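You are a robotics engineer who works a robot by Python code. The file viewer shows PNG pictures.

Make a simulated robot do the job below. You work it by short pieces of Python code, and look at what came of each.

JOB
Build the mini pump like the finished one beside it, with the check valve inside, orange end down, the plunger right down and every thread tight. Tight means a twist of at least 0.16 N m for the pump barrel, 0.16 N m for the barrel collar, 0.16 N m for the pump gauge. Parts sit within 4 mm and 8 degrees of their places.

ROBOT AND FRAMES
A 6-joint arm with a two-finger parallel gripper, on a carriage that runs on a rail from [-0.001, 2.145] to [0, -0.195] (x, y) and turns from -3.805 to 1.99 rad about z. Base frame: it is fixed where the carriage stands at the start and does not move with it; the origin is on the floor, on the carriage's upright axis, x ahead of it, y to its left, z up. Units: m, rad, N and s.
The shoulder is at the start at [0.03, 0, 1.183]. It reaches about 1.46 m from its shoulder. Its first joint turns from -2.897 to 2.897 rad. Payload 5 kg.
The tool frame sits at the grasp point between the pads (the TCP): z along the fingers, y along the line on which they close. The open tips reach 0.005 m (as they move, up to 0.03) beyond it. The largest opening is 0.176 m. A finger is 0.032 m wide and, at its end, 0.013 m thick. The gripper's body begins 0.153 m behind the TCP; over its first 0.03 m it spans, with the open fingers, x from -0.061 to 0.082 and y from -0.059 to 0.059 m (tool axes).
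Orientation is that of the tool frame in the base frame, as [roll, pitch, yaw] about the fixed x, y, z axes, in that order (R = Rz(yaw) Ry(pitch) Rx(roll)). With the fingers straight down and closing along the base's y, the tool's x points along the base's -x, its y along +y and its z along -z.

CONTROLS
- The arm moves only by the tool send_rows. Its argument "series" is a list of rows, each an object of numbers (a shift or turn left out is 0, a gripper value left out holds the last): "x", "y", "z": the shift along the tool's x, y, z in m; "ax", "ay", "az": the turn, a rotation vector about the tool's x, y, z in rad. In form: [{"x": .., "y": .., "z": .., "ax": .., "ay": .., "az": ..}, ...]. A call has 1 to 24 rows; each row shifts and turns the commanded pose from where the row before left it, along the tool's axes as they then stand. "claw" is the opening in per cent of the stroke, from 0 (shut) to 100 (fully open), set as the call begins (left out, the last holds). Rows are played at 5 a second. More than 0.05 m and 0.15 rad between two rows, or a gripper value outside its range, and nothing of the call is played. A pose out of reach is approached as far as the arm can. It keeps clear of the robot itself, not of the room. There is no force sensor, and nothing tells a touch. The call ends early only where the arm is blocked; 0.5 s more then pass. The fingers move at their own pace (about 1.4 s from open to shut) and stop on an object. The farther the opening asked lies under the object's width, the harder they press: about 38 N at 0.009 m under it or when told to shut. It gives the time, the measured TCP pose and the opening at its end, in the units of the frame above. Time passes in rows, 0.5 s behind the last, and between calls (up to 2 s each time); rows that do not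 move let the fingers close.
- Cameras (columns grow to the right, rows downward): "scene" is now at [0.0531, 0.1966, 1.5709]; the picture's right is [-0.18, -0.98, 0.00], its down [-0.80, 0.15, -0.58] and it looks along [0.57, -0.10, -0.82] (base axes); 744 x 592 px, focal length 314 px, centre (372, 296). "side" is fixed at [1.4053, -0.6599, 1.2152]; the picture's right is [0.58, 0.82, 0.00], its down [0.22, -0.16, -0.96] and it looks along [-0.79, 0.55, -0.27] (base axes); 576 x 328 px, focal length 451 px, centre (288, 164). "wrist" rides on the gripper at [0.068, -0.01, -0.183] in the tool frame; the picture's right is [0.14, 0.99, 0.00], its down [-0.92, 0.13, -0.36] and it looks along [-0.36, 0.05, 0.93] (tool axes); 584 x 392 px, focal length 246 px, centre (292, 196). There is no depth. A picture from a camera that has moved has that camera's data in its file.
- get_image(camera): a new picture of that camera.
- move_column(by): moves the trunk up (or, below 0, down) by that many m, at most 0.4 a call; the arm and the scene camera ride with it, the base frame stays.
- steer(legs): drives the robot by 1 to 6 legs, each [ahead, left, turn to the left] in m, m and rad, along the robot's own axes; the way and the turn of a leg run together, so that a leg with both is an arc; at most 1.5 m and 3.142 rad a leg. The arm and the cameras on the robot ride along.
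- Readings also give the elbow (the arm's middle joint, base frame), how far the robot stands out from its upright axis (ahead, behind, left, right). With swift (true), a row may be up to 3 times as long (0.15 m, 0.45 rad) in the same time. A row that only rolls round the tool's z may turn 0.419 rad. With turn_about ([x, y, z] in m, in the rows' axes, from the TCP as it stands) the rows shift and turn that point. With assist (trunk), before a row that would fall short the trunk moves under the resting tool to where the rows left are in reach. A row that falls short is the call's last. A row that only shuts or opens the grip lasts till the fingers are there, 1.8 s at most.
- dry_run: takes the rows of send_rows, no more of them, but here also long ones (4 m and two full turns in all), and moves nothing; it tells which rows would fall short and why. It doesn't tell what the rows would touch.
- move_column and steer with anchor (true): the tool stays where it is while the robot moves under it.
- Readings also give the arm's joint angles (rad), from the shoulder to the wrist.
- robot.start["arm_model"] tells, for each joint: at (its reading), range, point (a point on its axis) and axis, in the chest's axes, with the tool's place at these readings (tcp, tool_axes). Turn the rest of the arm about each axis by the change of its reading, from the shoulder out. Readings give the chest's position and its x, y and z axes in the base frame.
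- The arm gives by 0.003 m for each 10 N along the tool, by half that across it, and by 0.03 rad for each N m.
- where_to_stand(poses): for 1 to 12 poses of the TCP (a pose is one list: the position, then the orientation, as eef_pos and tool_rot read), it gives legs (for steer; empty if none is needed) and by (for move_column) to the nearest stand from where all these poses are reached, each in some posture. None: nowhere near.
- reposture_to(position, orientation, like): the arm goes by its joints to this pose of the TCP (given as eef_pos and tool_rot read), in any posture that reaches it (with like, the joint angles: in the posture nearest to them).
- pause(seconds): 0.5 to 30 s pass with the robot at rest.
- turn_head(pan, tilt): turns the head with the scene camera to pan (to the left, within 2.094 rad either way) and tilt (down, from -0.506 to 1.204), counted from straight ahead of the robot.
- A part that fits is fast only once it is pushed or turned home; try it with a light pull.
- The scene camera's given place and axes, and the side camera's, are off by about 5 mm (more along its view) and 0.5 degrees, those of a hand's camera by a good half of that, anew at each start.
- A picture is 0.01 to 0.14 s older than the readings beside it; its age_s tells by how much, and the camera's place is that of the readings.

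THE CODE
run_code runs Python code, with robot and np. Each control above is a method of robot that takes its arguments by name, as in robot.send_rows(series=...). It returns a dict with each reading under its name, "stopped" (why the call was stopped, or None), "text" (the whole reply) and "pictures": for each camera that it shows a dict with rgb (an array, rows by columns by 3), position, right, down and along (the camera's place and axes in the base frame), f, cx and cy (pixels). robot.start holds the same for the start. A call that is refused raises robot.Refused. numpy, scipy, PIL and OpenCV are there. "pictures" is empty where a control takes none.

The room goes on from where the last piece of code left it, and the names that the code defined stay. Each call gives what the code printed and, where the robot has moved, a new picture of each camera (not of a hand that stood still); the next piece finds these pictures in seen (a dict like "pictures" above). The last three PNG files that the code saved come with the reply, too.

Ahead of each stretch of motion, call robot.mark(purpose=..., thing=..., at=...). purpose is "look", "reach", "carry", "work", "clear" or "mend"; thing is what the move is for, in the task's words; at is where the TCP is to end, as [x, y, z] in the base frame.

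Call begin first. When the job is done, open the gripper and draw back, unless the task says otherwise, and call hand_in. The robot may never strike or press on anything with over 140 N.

Request:
begin()

```text
The code runs in /workdir/runs/start0.
time: 0.0
eef_pos: [0.3799, -0.4538, 1.1902]
tool_rot: [3.14, 0.001, 3.14]
grip_width: 0.1762
joint angles: [0.913, 0.232, 0.0, 2.072, 0.0, 0.838, -0.913]
elbow: [0.1452, -0.1528, 1.8062]
trunk travel left (down, up): [-0.15, 0.2]
robot x, y, heading: [0.004, 0.0002, -0.002]
stands out: [0.45, 0.247, 2.375, 0.573]
chest position: [0.0013, -0.0001, 1.1831]
chest axes: [[1.0, 0.0, 0.0], [0.0, 1.0, 0.0], [0.0, 0.0, 1.0]]
head pan, tilt: [-0.182, 0.958]
at 0 s; pictures: scene, wrist, side
```

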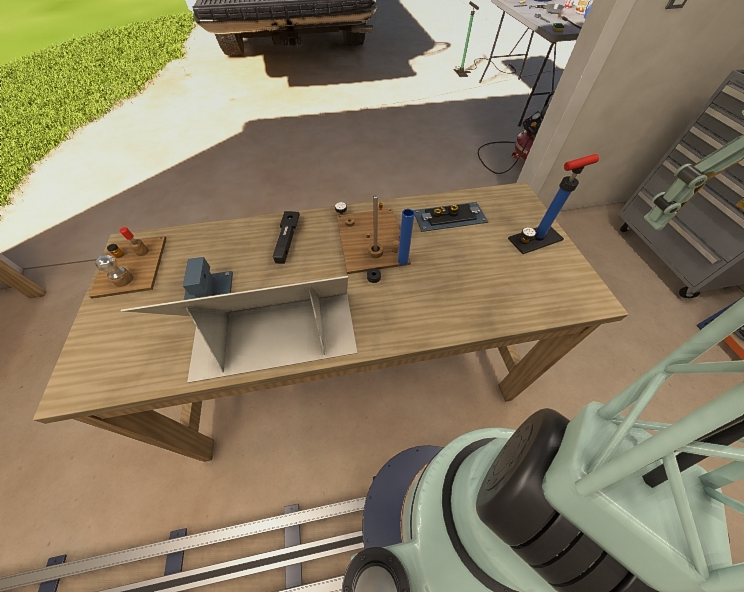

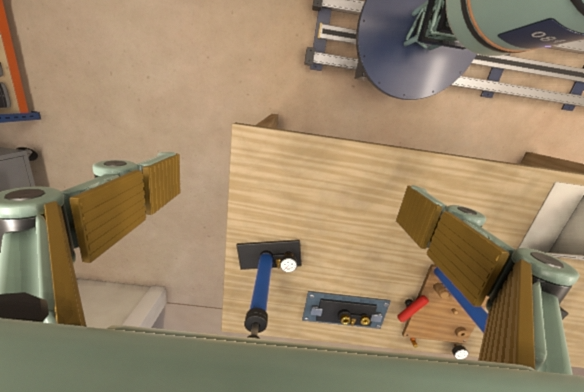

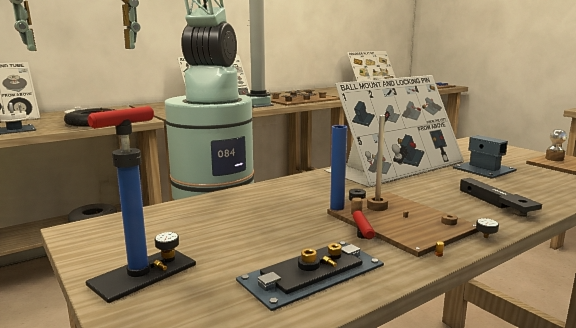

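```python
from PIL import Image
import json
s=robot.start
for k,v in s.items():
    if k!='pictures': print(k, v)
for c,p in s['pictures'].items():
    print(c,{k:(v if k!='rgb' else v.shape) for k,v in p.items()})
def crop(p,box,sc,name):
    im=Image.fromarray(p['rgb'] if isinstance(p,dict) else p).crop(box)
    im=im.resize((int(im.width*sc),int(im.height*sc)),Image.BICUBIC); im.save(name)
P=s['pictures']
crop(P['scene'],(310,140,620,300),4.5,'a.png')
crop(P['side'],(220,100,530,320),4.5,'b.png')
crop(P['wrist'],(220,220,510,380),4.5,'c.png')
```

```text
stopped None
text time: 0.0
eef_pos: [0.3799, -0.4538, 1.1902]
tool_rot: [3.14, 0.001, 3.14]
grip_width: 0.1762
joint angles: [0.913, 0.232, 0.0, 2.072, 0.0, 0.838, -0.913]
elbow: [0.1452, -0.1528, 1.8062]
trunk travel left (down, up): [-0.15, 0.2]
robot x, y, heading: [0.004, 0.0002, -0.002]
stands out: [0.45, 0.247, 2.375, 0.573]
chest position: [0.0013, -0.0001, 1.1831]
chest axes: [[1.0, 0.0, 0.0], [0.0, 1.0, 0.0], [0.0, 0.0, 1.0]]
head pan, tilt: [-0.182, 0.958]
time 0.0
eef_pos [0.3799, -0.4538, 1.1902]
tool_rot [3.14, 0.001, 3.14]
grip_width 0.1762
joint angles [0.913, 0.232, 0.0, 2.072, 0.0, 0.838, -0.913]
elbow [0.1452, -0.1528, 1.8062]
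trunk travel left (down, up) [-0.15, 0.2]
robot x, y, heading [0.004, 0.0002, -0.002]
stands out [0.45, 0.247, 2.375, 0.573]
chest position [0.0013, -0.0001, 1.1831]
chest axes [[1.0, 0.0, 0.0], [0.0, 1.0, 0.0], [0.0, 0.0, 1.0]]
head pan, tilt [-0.182, 0.958]
arm_model {'at': [0.91298, 0.23161, 0.0, 2.0724, 0.0, 0.83758, -0.91281], 'range': [[-2.86234, 2.86234], [-1.46608, 2.05949], [0.0, 0.0], [0.03491, 2.56563], [-2.86234, 2.86234], [-2.00713, 2.00713], [-3.00197, 3.00197]], 'point': [[0.03, 0.0, -0.178], [0.03, 0.0, 0.0], [0.0574, -0.0354, 0.1897], [0.148, -0.1526, 0.6219], [0.2348, -0.265, 0.5546], [0.3801, -0.4531, 0.3406], [0.3801, -0.4531, 0.2706]], 'axis': [[0.0, 0.0, -1.0], [0.7913, 0.6115, 0.0], [0.0, 0.0, 0.0], [0.7913, 0.6115, 0.0], [0.4544, -0.588, -0.6692], [0.7912, 0.6115, -0.0001], [0.0, -0.0001, -1.0]], 'slides': [False, False, False, False, False, False, False], 'tcp': [0.3801, -0.4531, 0.0076], 'tool_axes': [[-1.0, 0.0, 0.0], [0.0, 1.0, -0.0001], [0.0, -0.0001, -1.0]]}
scene {'position': array([0.0531, 0.1966, 1.5709]), 'right': array([-0.1802, -0.9836,  0.    ]), 'down': array([-0.8046,  0.1474, -0.5753]), 'along': array([ 0.5659, -0.1036, -0.818 ]), 'f': 313.5, 'cx': 372.0, 'cy': 296.0, 'age_s': 0.025, 'rgb': (592, 744, 3)}
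wrist {'position': array([ 0.3119, -0.4627,  1.374 ]), 'right': array([-0.1374,  0.9905, -0.0012]), 'down': array([0.9236, 0.1285, 0.3613]), 'along': array([ 0.358 ,  0.0486, -0.9324]), 'f': 246.2, 'cx': 292.0, 'cy': 196.0, 'age_s': 0.034, 'rgb': (392, 584, 3)}
side {'position': array([ 1.4053, -0.6599,  1.2152]), 'right': array([0.576 , 0.8174, 0.    ]), 'down': array([ 0.2232, -0.1573, -0.962 ]), 'along': array([-0.7864,  0.5542, -0.2731]), 'f': 450.6, 'cx': 288.0, 'cy': 164.0, 'age_s': 0.067, 'rgb': (328, 576, 3)}
at 0 s; pictures: a.png, b.png, c.png
```

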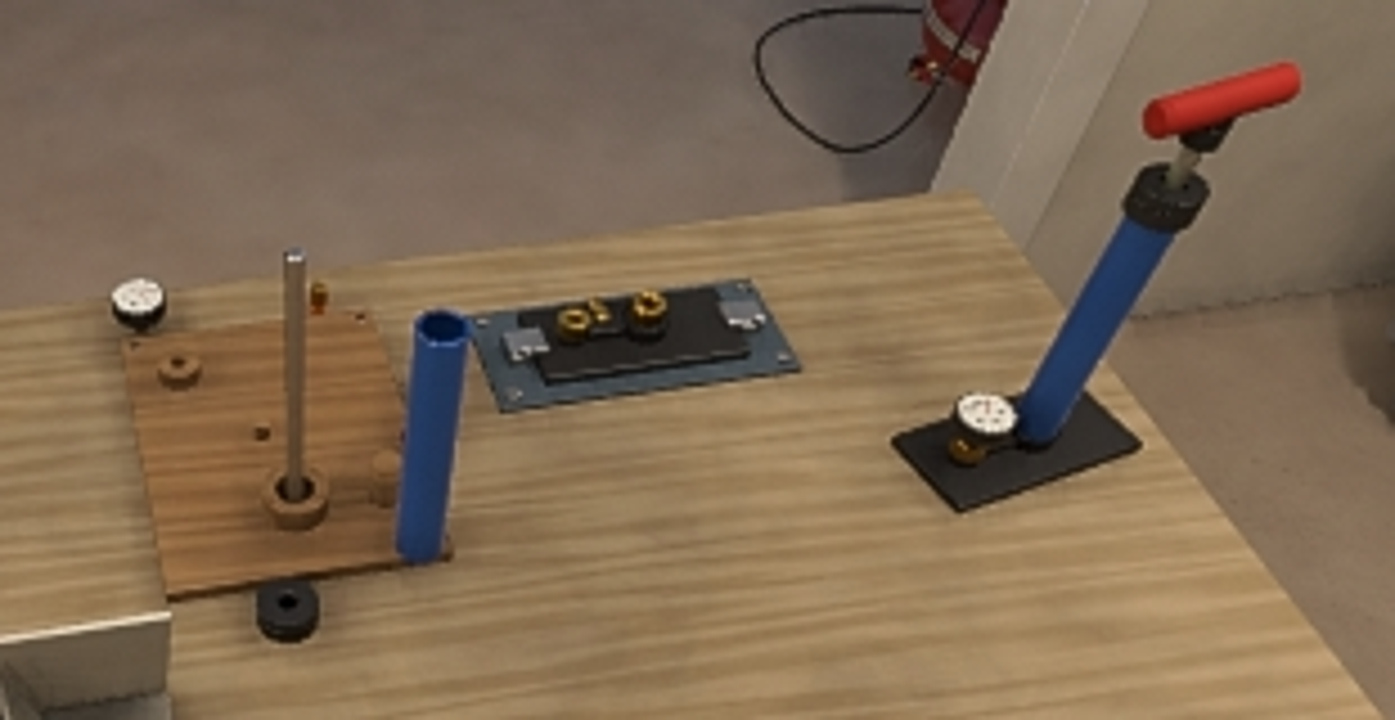

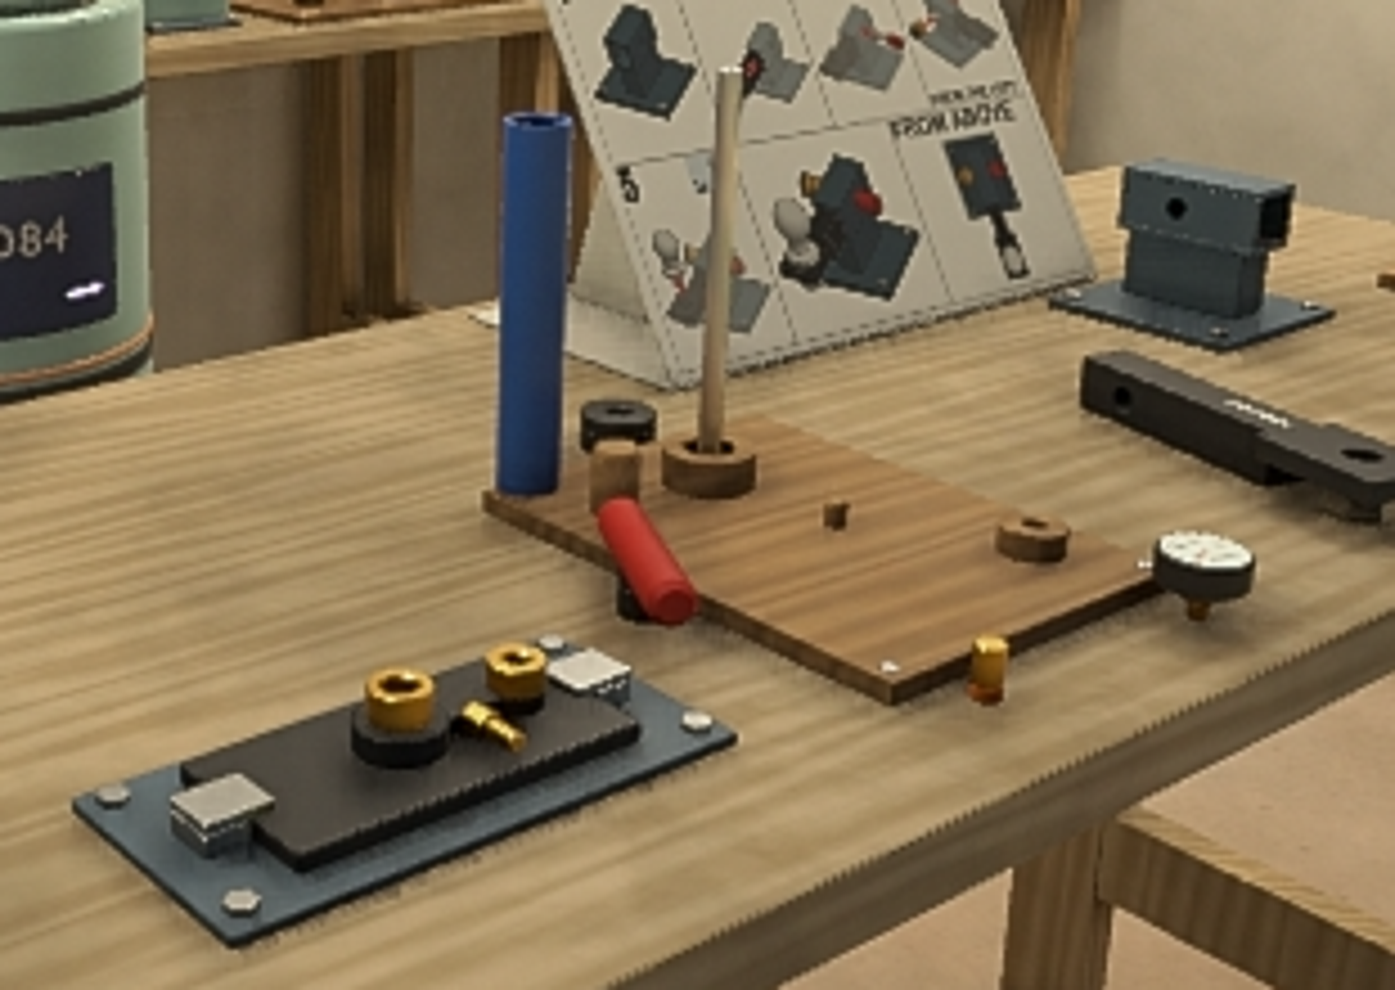

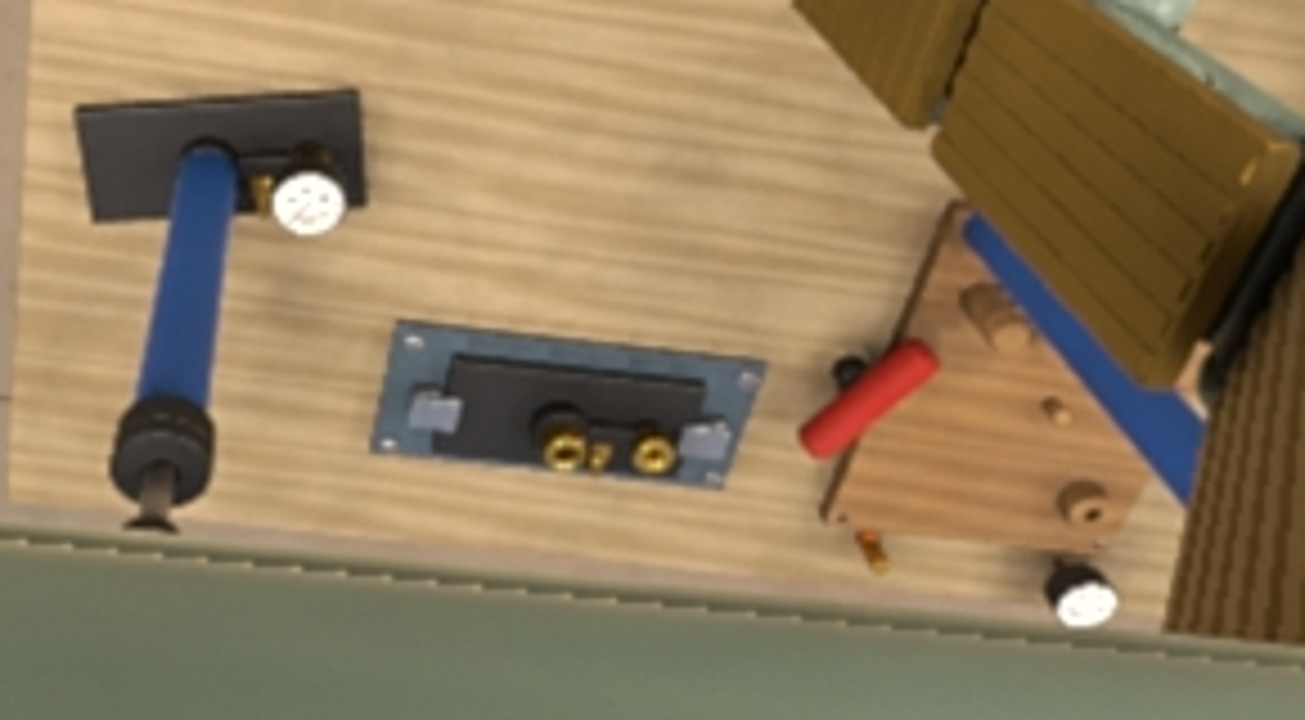

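```python
def avg(cam,n=8):
    ims=[];
    for i in range(n):
        r=robot.get_image(camera=cam); p=r['pictures'][cam]; ims.append(p['rgb'].astype(float))
    q=dict(p); q['rgb']=np.clip(np.mean(ims,0)+.5,0,255).astype(np.uint8); q['std']=np.std(ims,0).mean()
    return q
S0=avg('side',6); C0=avg('scene',6); W0=avg('wrist',6)
print(S0['std'],C0['std'],W0['std'])
for p in (S0,C0,W0): print(p['position'],p['along'])
crop(S0,(70,90,220,310),5.5,'a.png')
crop(S0,(310,105,510,270),7,'b.png')
crop(C0,(325,185,495,290),8,'c.png')
```

```text
0.662620430723394 0.6627679308263801 4.864963942850092
[ 1.4053 -0.6599  1.2152] [-0.7864  0.5542 -0.2731]
[0.0531 0.1966 1.5709] [ 0.5659 -0.1036 -0.818 ]
[ 0.3119 -0.4627  1.374 ] [ 0.358   0.0486 -0.9324]
at 0 s; pictures: a.png, b.png, c.png
```

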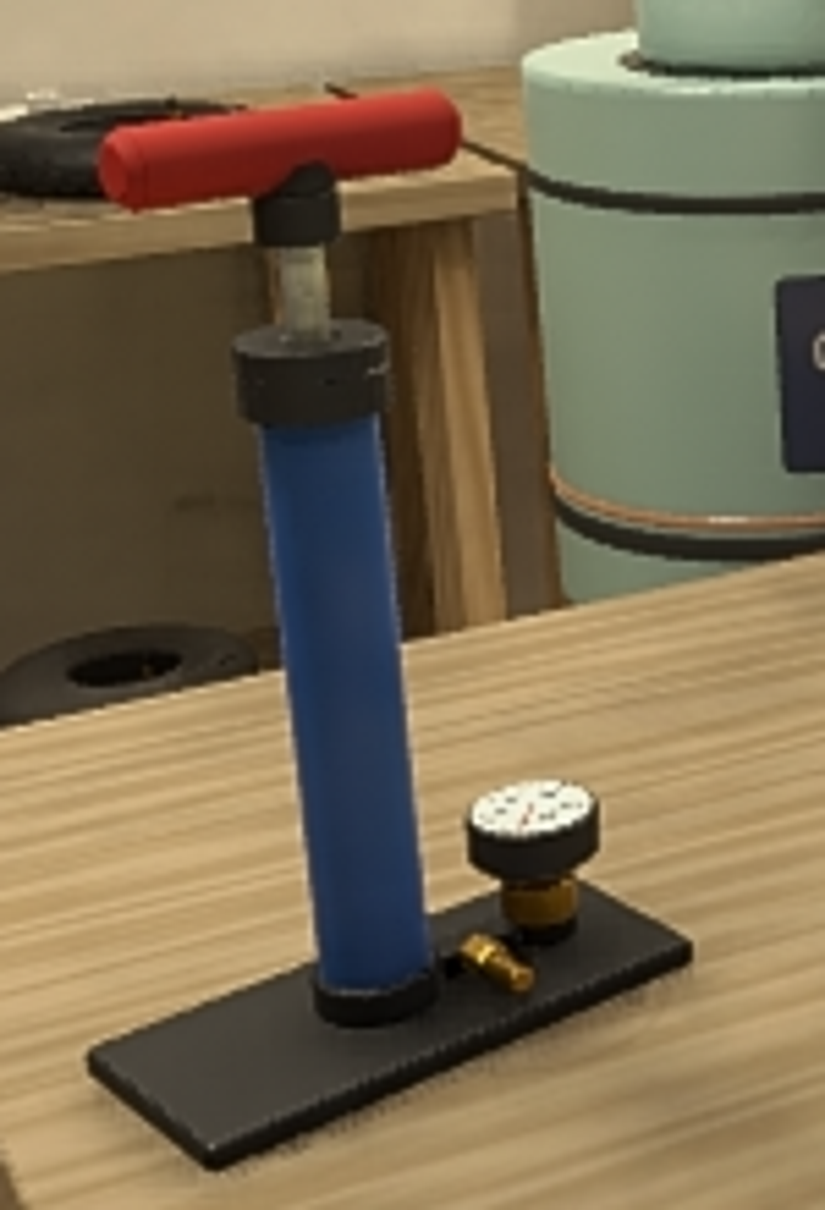

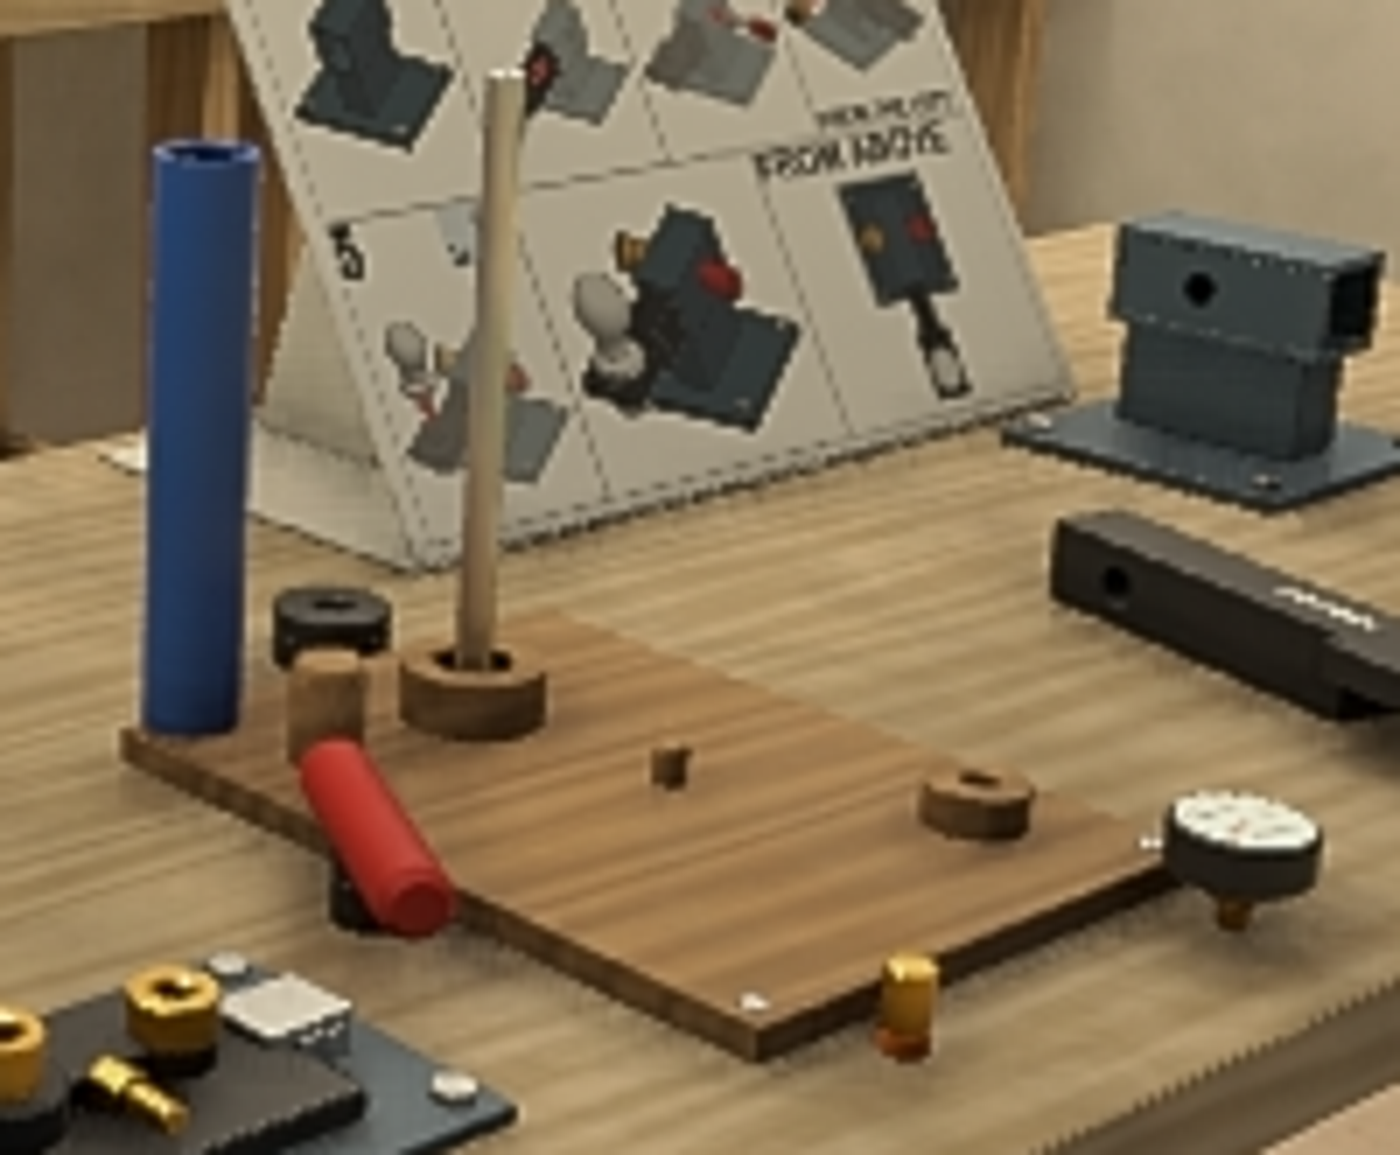

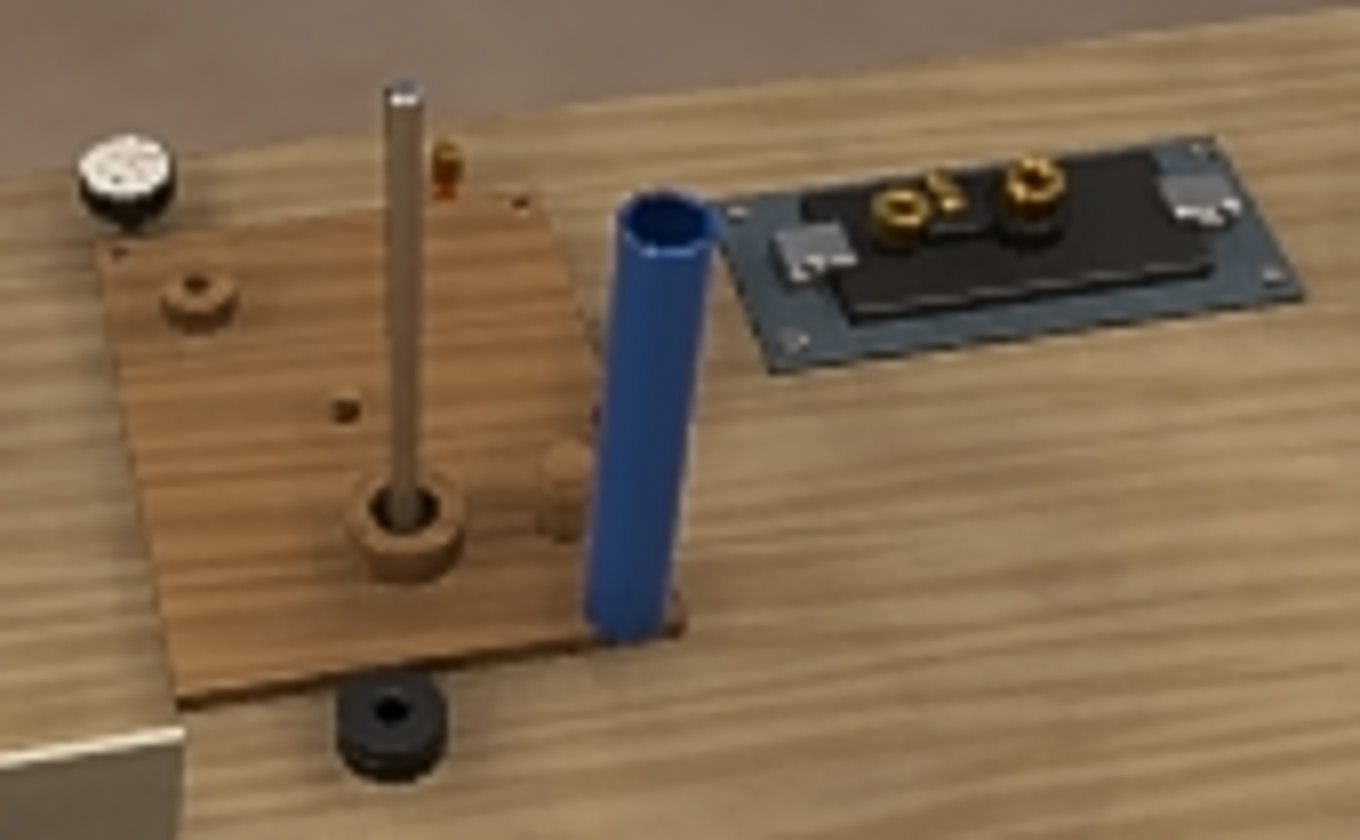

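```python
from scipy.spatial.transform import Rotation as Rot
np.set_printoptions(precision=4,suppress=True,linewidth=150)
def ray(p,u,v):
    d=p['along']+p['right']*(u-p['cx'])/p['f']+p['down']*(v-p['cy'])/p['f']
    return np.array(p['position'],float),d/np.linalg.norm(d)
def proj(p,X):
    d=np.array(X,float)-p['position']; z=d@p['along']
    return np.stack([p['cx']+p['f']*(d@p['right'])/z,p['cy']+p['f']*(d@p['down'])/z],-1)
def tri(*obs):
    A=np.zeros((3,3));b=np.zeros(3)
    for p,u,v in obs:
        o,d=ray(p,u,v);M=np.eye(3)-np.outer(d,d);A+=M;b+=M@o
    X=np.linalg.solve(A,b)
    return X,[proj(p,X)-[u,v] for p,u,v in obs]
def onz(p,u,v,z):
    o,d=ray(p,u,v);return o+d*(z-o[2])/d[2]
sb=lambda X,Y:(S0,310+X/7,105+Y/7)
sb0=lambda X,Y:(S0,220+X/4.5,100+Y/4.5)
cc=lambda X,Y:(C0,325+X/8,185+Y/8)
wc=lambda X,Y:(W0,220+X/4.5,220+Y/4.5)
pts={'barrel top':[sb(207,152),cc(666,221)],
'rod top':[sb(505,74),cc(404,93)],
'collar top':[sb(332,605),cc(392,710)],
'gauge top':[sb(1244,820),cc(126,167),wc(1086,604)],
'valve top':[sb(911,963),cc(448,150),wc(878,562)],
'valve bot':[sb(904,1050),cc(445,192),wc(866,535)],
'boss top':[sb0(400,685),cc(1035,180),wc(564,452)],
'gport top':[sb0(516,657),cc(902,206),wc(654,455)],
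'holder':[sb(473,660),cc(404,507)],
'gholder':[sb(977,781),cc(198,287),wc(1091,513)],
'fix c1':[sb0(233,942),cc(1213,135),wc(372,450)],
'fix c2':[sb0(74,803),cc(1305,296),wc(398,321)],
'fix c3':[sb0(737,737),wc(723,488)],
'board c':[sb(760,1020),cc(541,192),wc(826,518)],
'board c2':[sb(124,730),cc(686,622),wc(955,203)],
'barrel bot':[sb(190,722),cc(626,618)],
'handle e1':[sb(420,905),wc(812,447)],
'handle e2':[sb(328,768),wc(928,353)],
}
for k,o in pts.items():
    X,e=tri(*o);print(k,X,np.round(e,1).tolist())
```

```text
barrel top [ 0.6788 -0.0129  1.0245] [[-0.9, 0.4], [-0.7, -0.5]]
rod top [0.729  0.0649 1.0481] [[-0.8, 0.5], [-0.5, -0.5]]
collar top [0.6386 0.0866 0.8432] [[-1.5, 0.5], [-1.1, -0.7]]
gauge top [0.9514 0.1447 0.8538] [[-1.7, 1.8], [-0.3, -0.4], [1.0, 1.0]]
valve top [0.9448 0.0022 0.8459] [[-2.3, 2.0], [-0.4, -0.0], [1.1, 1.7]]
valve bot [0.9456 0.0032 0.8225] [[-1.8, 1.1], [-0.5, -0.1], [0.4, 0.9]]
boss top [ 0.8582 -0.2365  0.8626] [[-2.6, 0.9], [-0.8, 0.2], [0.6, 1.2]]
gport top [ 0.8581 -0.1783  0.8575] [[-2.2, 0.9], [-0.7, 0.2], [0.5, 1.2]]
holder [0.7286 0.0643 0.8546] [[-1.3, 0.5], [-0.8, -0.6]]
gholder [0.8783 0.1238 0.8461] [[-1.6, 1.6], [-0.4, -0.6], [1.0, 0.8]]
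fix c1 [ 0.9131 -0.3478  0.8263] [[-3.0, 0.2], [-1.1, 0.6], [0.1, 1.2]]
fix c2 [ 0.8041 -0.3476  0.8259] [[-3.0, 0.1], [-1.2, 0.5], [0.3, 1.1]]
fix c3 [ 0.9132 -0.1072  0.8248] [[-0.9, 1.0], [0.7, 0.7]]
board c [ 0.9255 -0.035   0.8326] [[-3.0, 1.8], [-0.9, -0.0], [0.8, 1.7]]
board c2 [ 0.6675 -0.0355  0.8317] [[-2.4, 1.1], [-1.0, 0.1], [1.0, 1.5]]
barrel bot [ 0.6755 -0.0125  0.8334] [[-1.8, 0.4], [-1.3, -0.7]]
handle e1 [ 0.8461 -0.0755  0.8479] [[-0.9, 0.9], [0.8, 0.7]]
handle e2 [ 0.7614 -0.0293  0.8491] [[-0.7, 0.8], [0.8, 0.7]]
at 0 s; pictures: none, as the robot has not moved
```

```python
sa=lambda X,Y:(S0,70+X/5.5,90+Y/5.5)
ca=lambda X,Y:(C0,310+X/4.5,140+Y/4.5)
pts={'fin collar top':[sa(310,340),ca(1172,183)],
'fin handle e1':[sa(118,170),ca(1292,78)],
'fin handle e2':[sa(447,122),ca(1156,120)],
'fin gauge top':[sa(533,808),ca(986,412),wc(309,203)],
'fin base c1':[sa(88,1058),ca(1140,441),wc(78,108)],
'fin base c2':[sa(213,1152),wc(94,220)],
'fin base c3':[sa(692,945),ca(893,440),wc(367,205)],
'fin base c4':[sa(580,878),ca(960,508),wc(358,91)],
'sign top r':[(S0,335,83),(C0,347,278)],
'sign top l':[(S0,432,75),(C0,122,311)],
}
for k,o in pts.items():
    X,e=tri(*o);print(k,X,np.round(e,1).tolist())
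print(onz(*sb(415,572),0.822), onz(C0,356,352,0.822))
crop(C0,(490,145,610,265),8,'a.png')
crop(S0,(230,230,390,315),8,'b.png')
r=robot.dry_run(series=[{'x':-0.48,'y':0.22,'z':0.18},{'x':-0.085,'y':0.23,'z':0.15}]);print(r['text'])
```

```text
fin collar top [ 0.702  -0.4764  1.0437] [[-2.2, -1.2], [-1.6, 0.5]]
fin handle e1 [ 0.7107 -0.5244  1.1004] [[-3.2, -2.4], [-2.5, 1.2]]
fin handle e2 [ 0.6895 -0.4278  1.0995] [[-2.0, -1.2], [-1.7, 0.5]]
fin gauge top [ 0.6859 -0.4191  0.8768] [[-2.7, -0.6], [-1.4, 0.9], [0.2, 1.3]]
fin base c1 [ 0.6763 -0.5555  0.8302] [[-2.7, -1.4], [-1.5, 1.7], [-0.3, 1.8]]
fin base c2 [ 0.75   -0.538   0.8271] [[-2.5, 0.6], [1.3, 0.4]]
fin base c3 [ 0.7164 -0.3811  0.8294] [[-2.8, -0.3], [-1.4, 0.4], [0.2, 0.7]]
fin base c4 [ 0.6434 -0.3956  0.8281] [[-5.4, -0.6], [-2.5, 0.9], [0.9, 1.7]]
sign top r [0.4405 0.1776 1.0882] [[-0.8, 0.4], [-1.0, -0.8]]
sign top l [0.4424 0.5953 1.0877] [[-1.2, 1.2], [-2.4, -2.2]]
[0.5846 0.1883 0.822 ] [0.404  0.1746 0.822 ]
every row is in reach
at 0 s; pictures: scene, wrist, side, a.png, b.png
```

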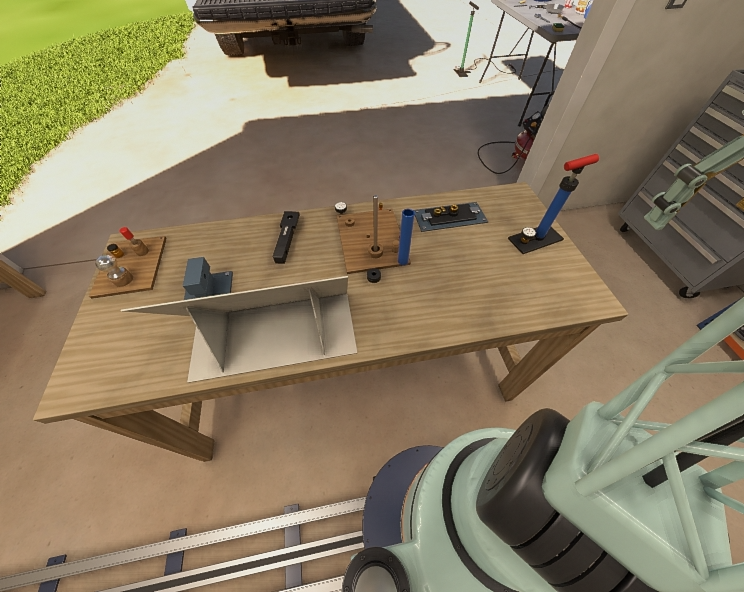

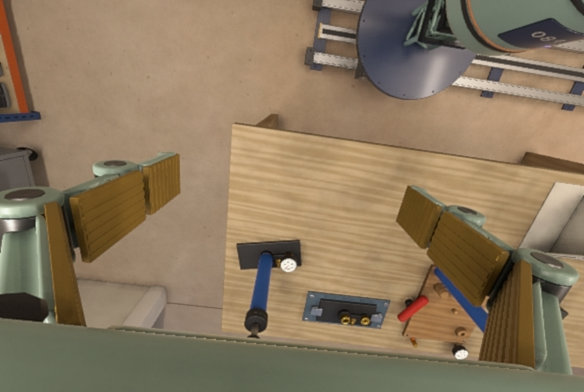

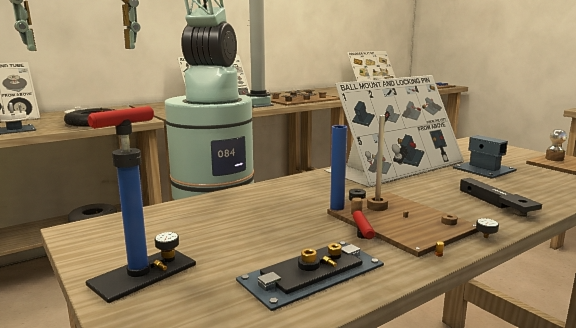

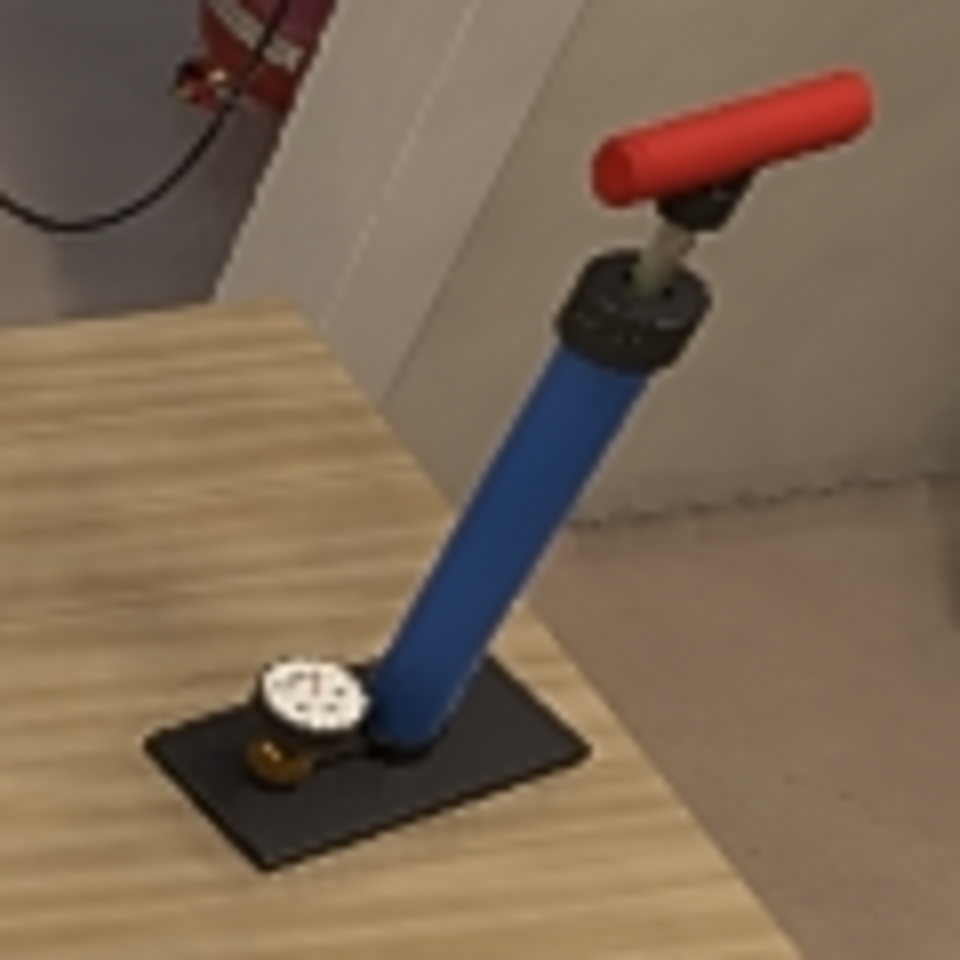

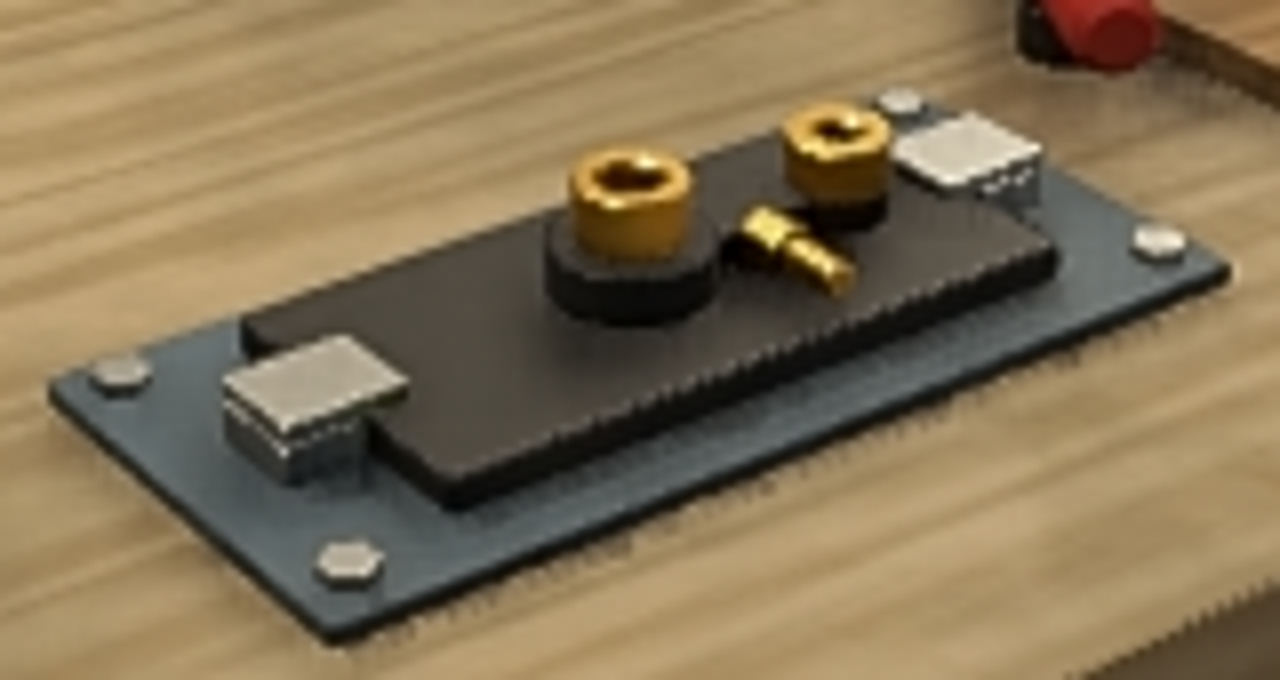

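```python
from scipy.interpolate import CubicSpline
R0=np.diag([-1.,1.,-1.])
def RT(th,tilt=(0,0)): return Rot.from_rotvec([tilt[0],tilt[1],0]).as_matrix()@R0@Rot.from_rotvec([0,0,th]).as_matrix()
st={'P':np.array([0.3799,-0.4538,1.1902]),'th':0.0,'R':R0.copy(),'tilt':np.zeros(2)}
LOG=[];VIEWS={}
def mR(r): return Rot.from_euler('xyz',r['tool_rot']).as_matrix()
def report(r,tag=''):
    e=np.array(r['eef_pos'])-st['P']; dr=Rot.from_matrix(mR(r)@st['R'].T).as_rotvec()
    LOG.append((tag,r['time'],st['P'].copy(),st['th'],np.array(r['eef_pos']),dr,r['grip_width'],r['joint angles']))
    print(f"{tag} t={r['time']} pos={np.array(r['eef_pos'])} err_mm={np.round(e*1000,1)} rot_err_mrad={np.round(dr*1000,1)} th={st['th']:.3f} grip={r['grip_width']} j7={r['joint angles'][-1]} stopped={r['stopped']}")
def rows_for(poses):
    P,R=st['P'].copy(),st['R'].copy();rows=[]
    for p,th,tl in poses:
        Rn=RT(th,tl);d=R.T@(p-P);a=Rot.from_matrix(R.T@Rn).as_rotvec()
        d[np.abs(d)<1e-9]=0;a[np.abs(a)<1e-9]=0
        rows.append(dict(x=float(d[0]),y=float(d[1]),z=float(d[2]),ax=float(a[0]),ay=float(a[1]),az=float(a[2])));P,R=np.array(p,float),Rn
    return rows
def play(poses,claw=None,tag='',**kw):
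    global last
    for i in range(0,len(poses),24):
        ch=poses[i:i+24];rows=rows_for(ch)
        k=dict(kw)
        if claw is not None and i==0:k['claw']=float(claw)
        r=robot.send_rows(series=rows,**k);last=r
        st['P']=np.array(ch[-1][0],float);st['th']=ch[-1][1];st['tilt']=np.array(ch[-1][2]);st['R']=RT(st['th'],st['tilt'])
        report(r,tag)
        if r['stopped']: print(r['text']);break
    return r
def path(wps,th=None,v=0.045,w=0.14,tilt=None,nmin=1,thspan=(0,1),straight=False):
    W=np.array([st['P']]+[np.array(x,float) for x in wps]);th=st['th'] if th is None else th
    tilt=st['tilt'] if tilt is None else np.array(tilt,float)
    seg=np.linalg.norm(np.diff(W,axis=0),axis=1)+1e-9
    u=np.r_[0,np.cumsum(np.sqrt(seg))];u/=u[-1];uu=np.linspace(0,1,600)
    if straight or len(W)==2: D=np.stack([np.interp(uu,u,W[:,k]) for k in range(3)],1)
    else:
        from scipy.interpolate import PchipInterpolator
        D=PchipInterpolator(u,W)(uu)
    sL=np.r_[0,np.cumsum(np.linalg.norm(np.diff(D,axis=0),axis=1)+1e-12)];L=sL[-1]
    for n in range(nmin,200):
        wt=np.minimum(1,np.minimum(np.arange(n)+1,n-np.arange(n))/2.5);f=np.cumsum(wt)/wt.sum()
        g=np.clip((f-thspan[0])/(thspan[1]-thspan[0]),0,1)
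        if L*np.diff(np.r_[0,f]).max()<=v and abs(th-st['th'])*np.diff(np.r_[0,g]).max()<=w:break
    return [(np.array([np.interp(x*L,sL,D[:,k]) for k in range(3)]) if j<n-1 else W[-1],st['th']+(th-st['th'])*y,st['tilt']+(tilt-st['tilt'])*y) for j,(x,y) in enumerate(zip(f,g))]
def go(*wps,claw=None,tag='',**kw): return play(path(wps,**kw),claw=claw,tag=tag)
def grip(claw,n=1,tag='grip'): return play([(st['P'],st['th'],st['tilt'])]*n,claw=claw,tag=tag)
def look(name,n=8,cams=('wrist','side','scene')):
    V={}
    for c in cams: V[c]=avg(c,n if c=='wrist' else 2)
    V['eef']=np.array(last['eef_pos']);V['R']=mR(last);V['cmd']=st['P'].copy();V['th']=st['th'];V['grip']=last['grip_width']
    VIEWS[name]=V;return V
robot.mark(purpose='reach',thing='check valve',at=[0.945,0.003,0.865])
r=go([0.62,-0.29,1.09],[0.87,-0.19,0.94],claw=24,tag='over base')
print(r['text']);print(r['pictures'].keys())
V=look('base1')
crop(V['wrist'],(150,40,430,260),5,'a.png')
```

```text
over base t=3.7 pos=[ 0.8694 -0.1894  0.9412] err_mm=[-0.6  0.6  1.2] rot_err_mrad=[0.6 4.  3.6] th=0.000 grip=0.0425 j7=-0.225 stopped=None
time: 3.7
eef_pos: [0.8694, -0.1894, 0.9412]
tool_rot: [3.141, -0.004, -3.138]
grip_width: 0.0425
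joint angles: [0.222, 0.829, 0.0, 1.564, -0.002, 0.752, -0.225]
elbow: [0.5294, -0.1131, 1.5865]
joints allow a turn about the tool's z of: [3.142, -2.793]
trunk travel left (down, up): [-0.15, 0.2]
robot x, y, heading: [0.004, 0.0002, -0.002]
stands out: [0.936, 0.247, 2.375, 0.425]
chest position: [0.0011, -0.0001, 1.1832]
chest axes: [[1.0, 0.0, 0.0002], [0.0, 1.0, 0.0], [-0.0002, 0.0, 1.0]]
head pan, tilt: [-0.182, 0.958]
dict_keys([])
at 4 s; pictures: scene, wrist, side, a.png
```

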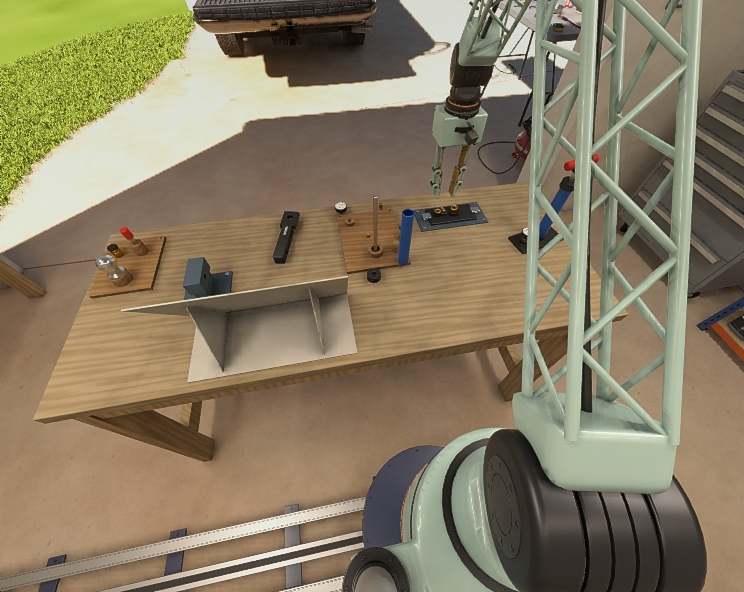

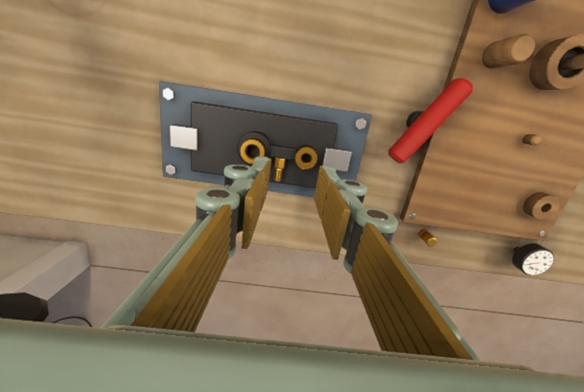

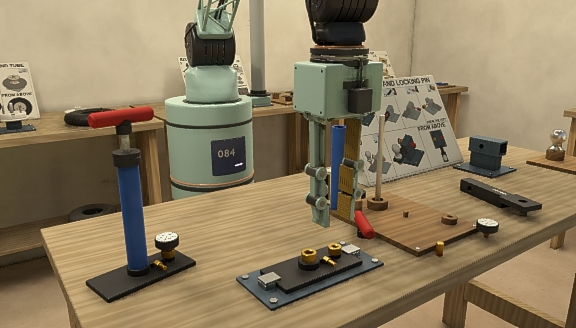

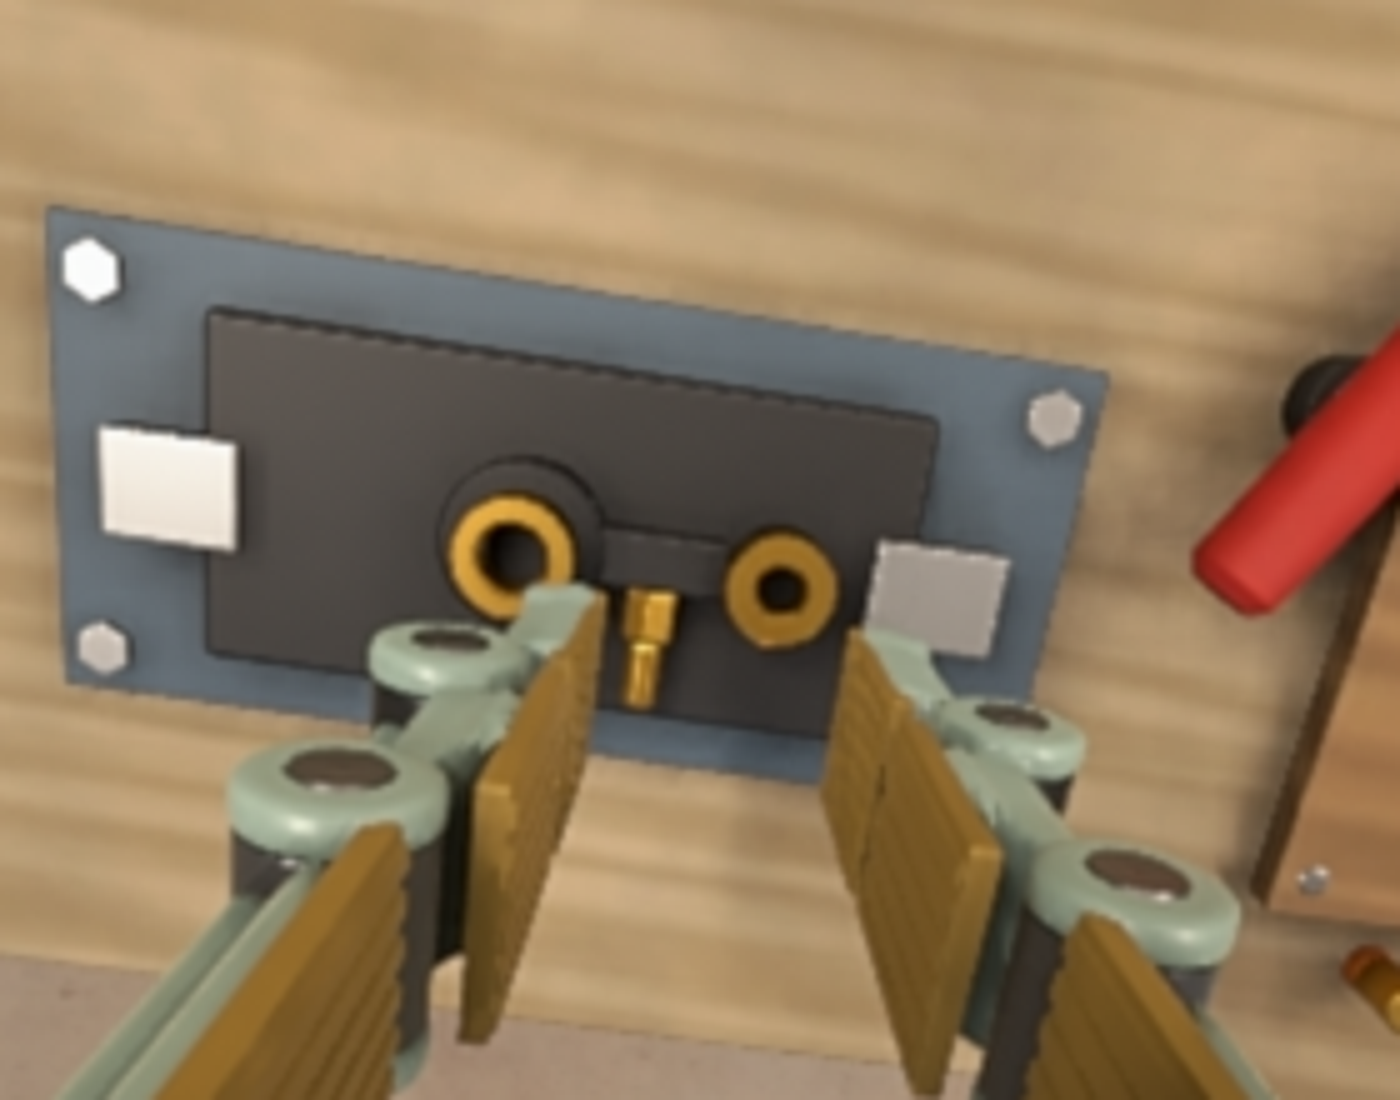

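```python
def camtool(p,eef,R):
    return R.T@(p['position']-eef), R.T@np.stack([p['right'],p['down'],p['along']],1)
print(camtool(W0,np.array(s['eef_pos']),mR(s)))
print(camtool(V['wrist'],V['eef'],V['R']))
print(onz(V['wrist'],431,241,0.846),onz(V['wrist'],424,233,0.823))
r=go([0.944,0.002,0.897],claw=20,tag='over valve')
V=look('valve1')
print(camtool(V['wrist'],V['eef'],V['R']))
crop(V['wrist'],(200,100,400,260),7,'a.png')
crop(V['side'],(390,160,510,280),8,'b.png')
```

```text
(array([ 0.0678, -0.0087, -0.1839]), array([[ 0.139 , -0.9238, -0.357 ],
       [ 0.9903,  0.1305,  0.0477],
       [ 0.0026, -0.3602,  0.9328]]))
(array([ 0.0688, -0.0102, -0.1828]), array([[ 0.1385, -0.9234, -0.3578],
       [ 0.9904,  0.1292,  0.05  ],
       [ 0.    , -0.3612,  0.9325]]))
[0.9433 0.0036 0.846 ] [0.9441 0.0064 0.823 ]
over valve t=5.6 pos=[0.944  0.0026 0.8966] err_mm=[ 0.   0.6 -0.4] rot_err_mrad=[-4.6  6.   1.6] th=0.000 grip=0.0356 j7=0.007 stopped=None
(array([ 0.0684, -0.0095, -0.1828]), array([[ 0.1379, -0.9226, -0.3603],
       [ 0.9904,  0.1291,  0.0486],
       [ 0.0017, -0.3635,  0.9315]]))
at 6 s; pictures: scene, wrist, side, a.png, b.png
```

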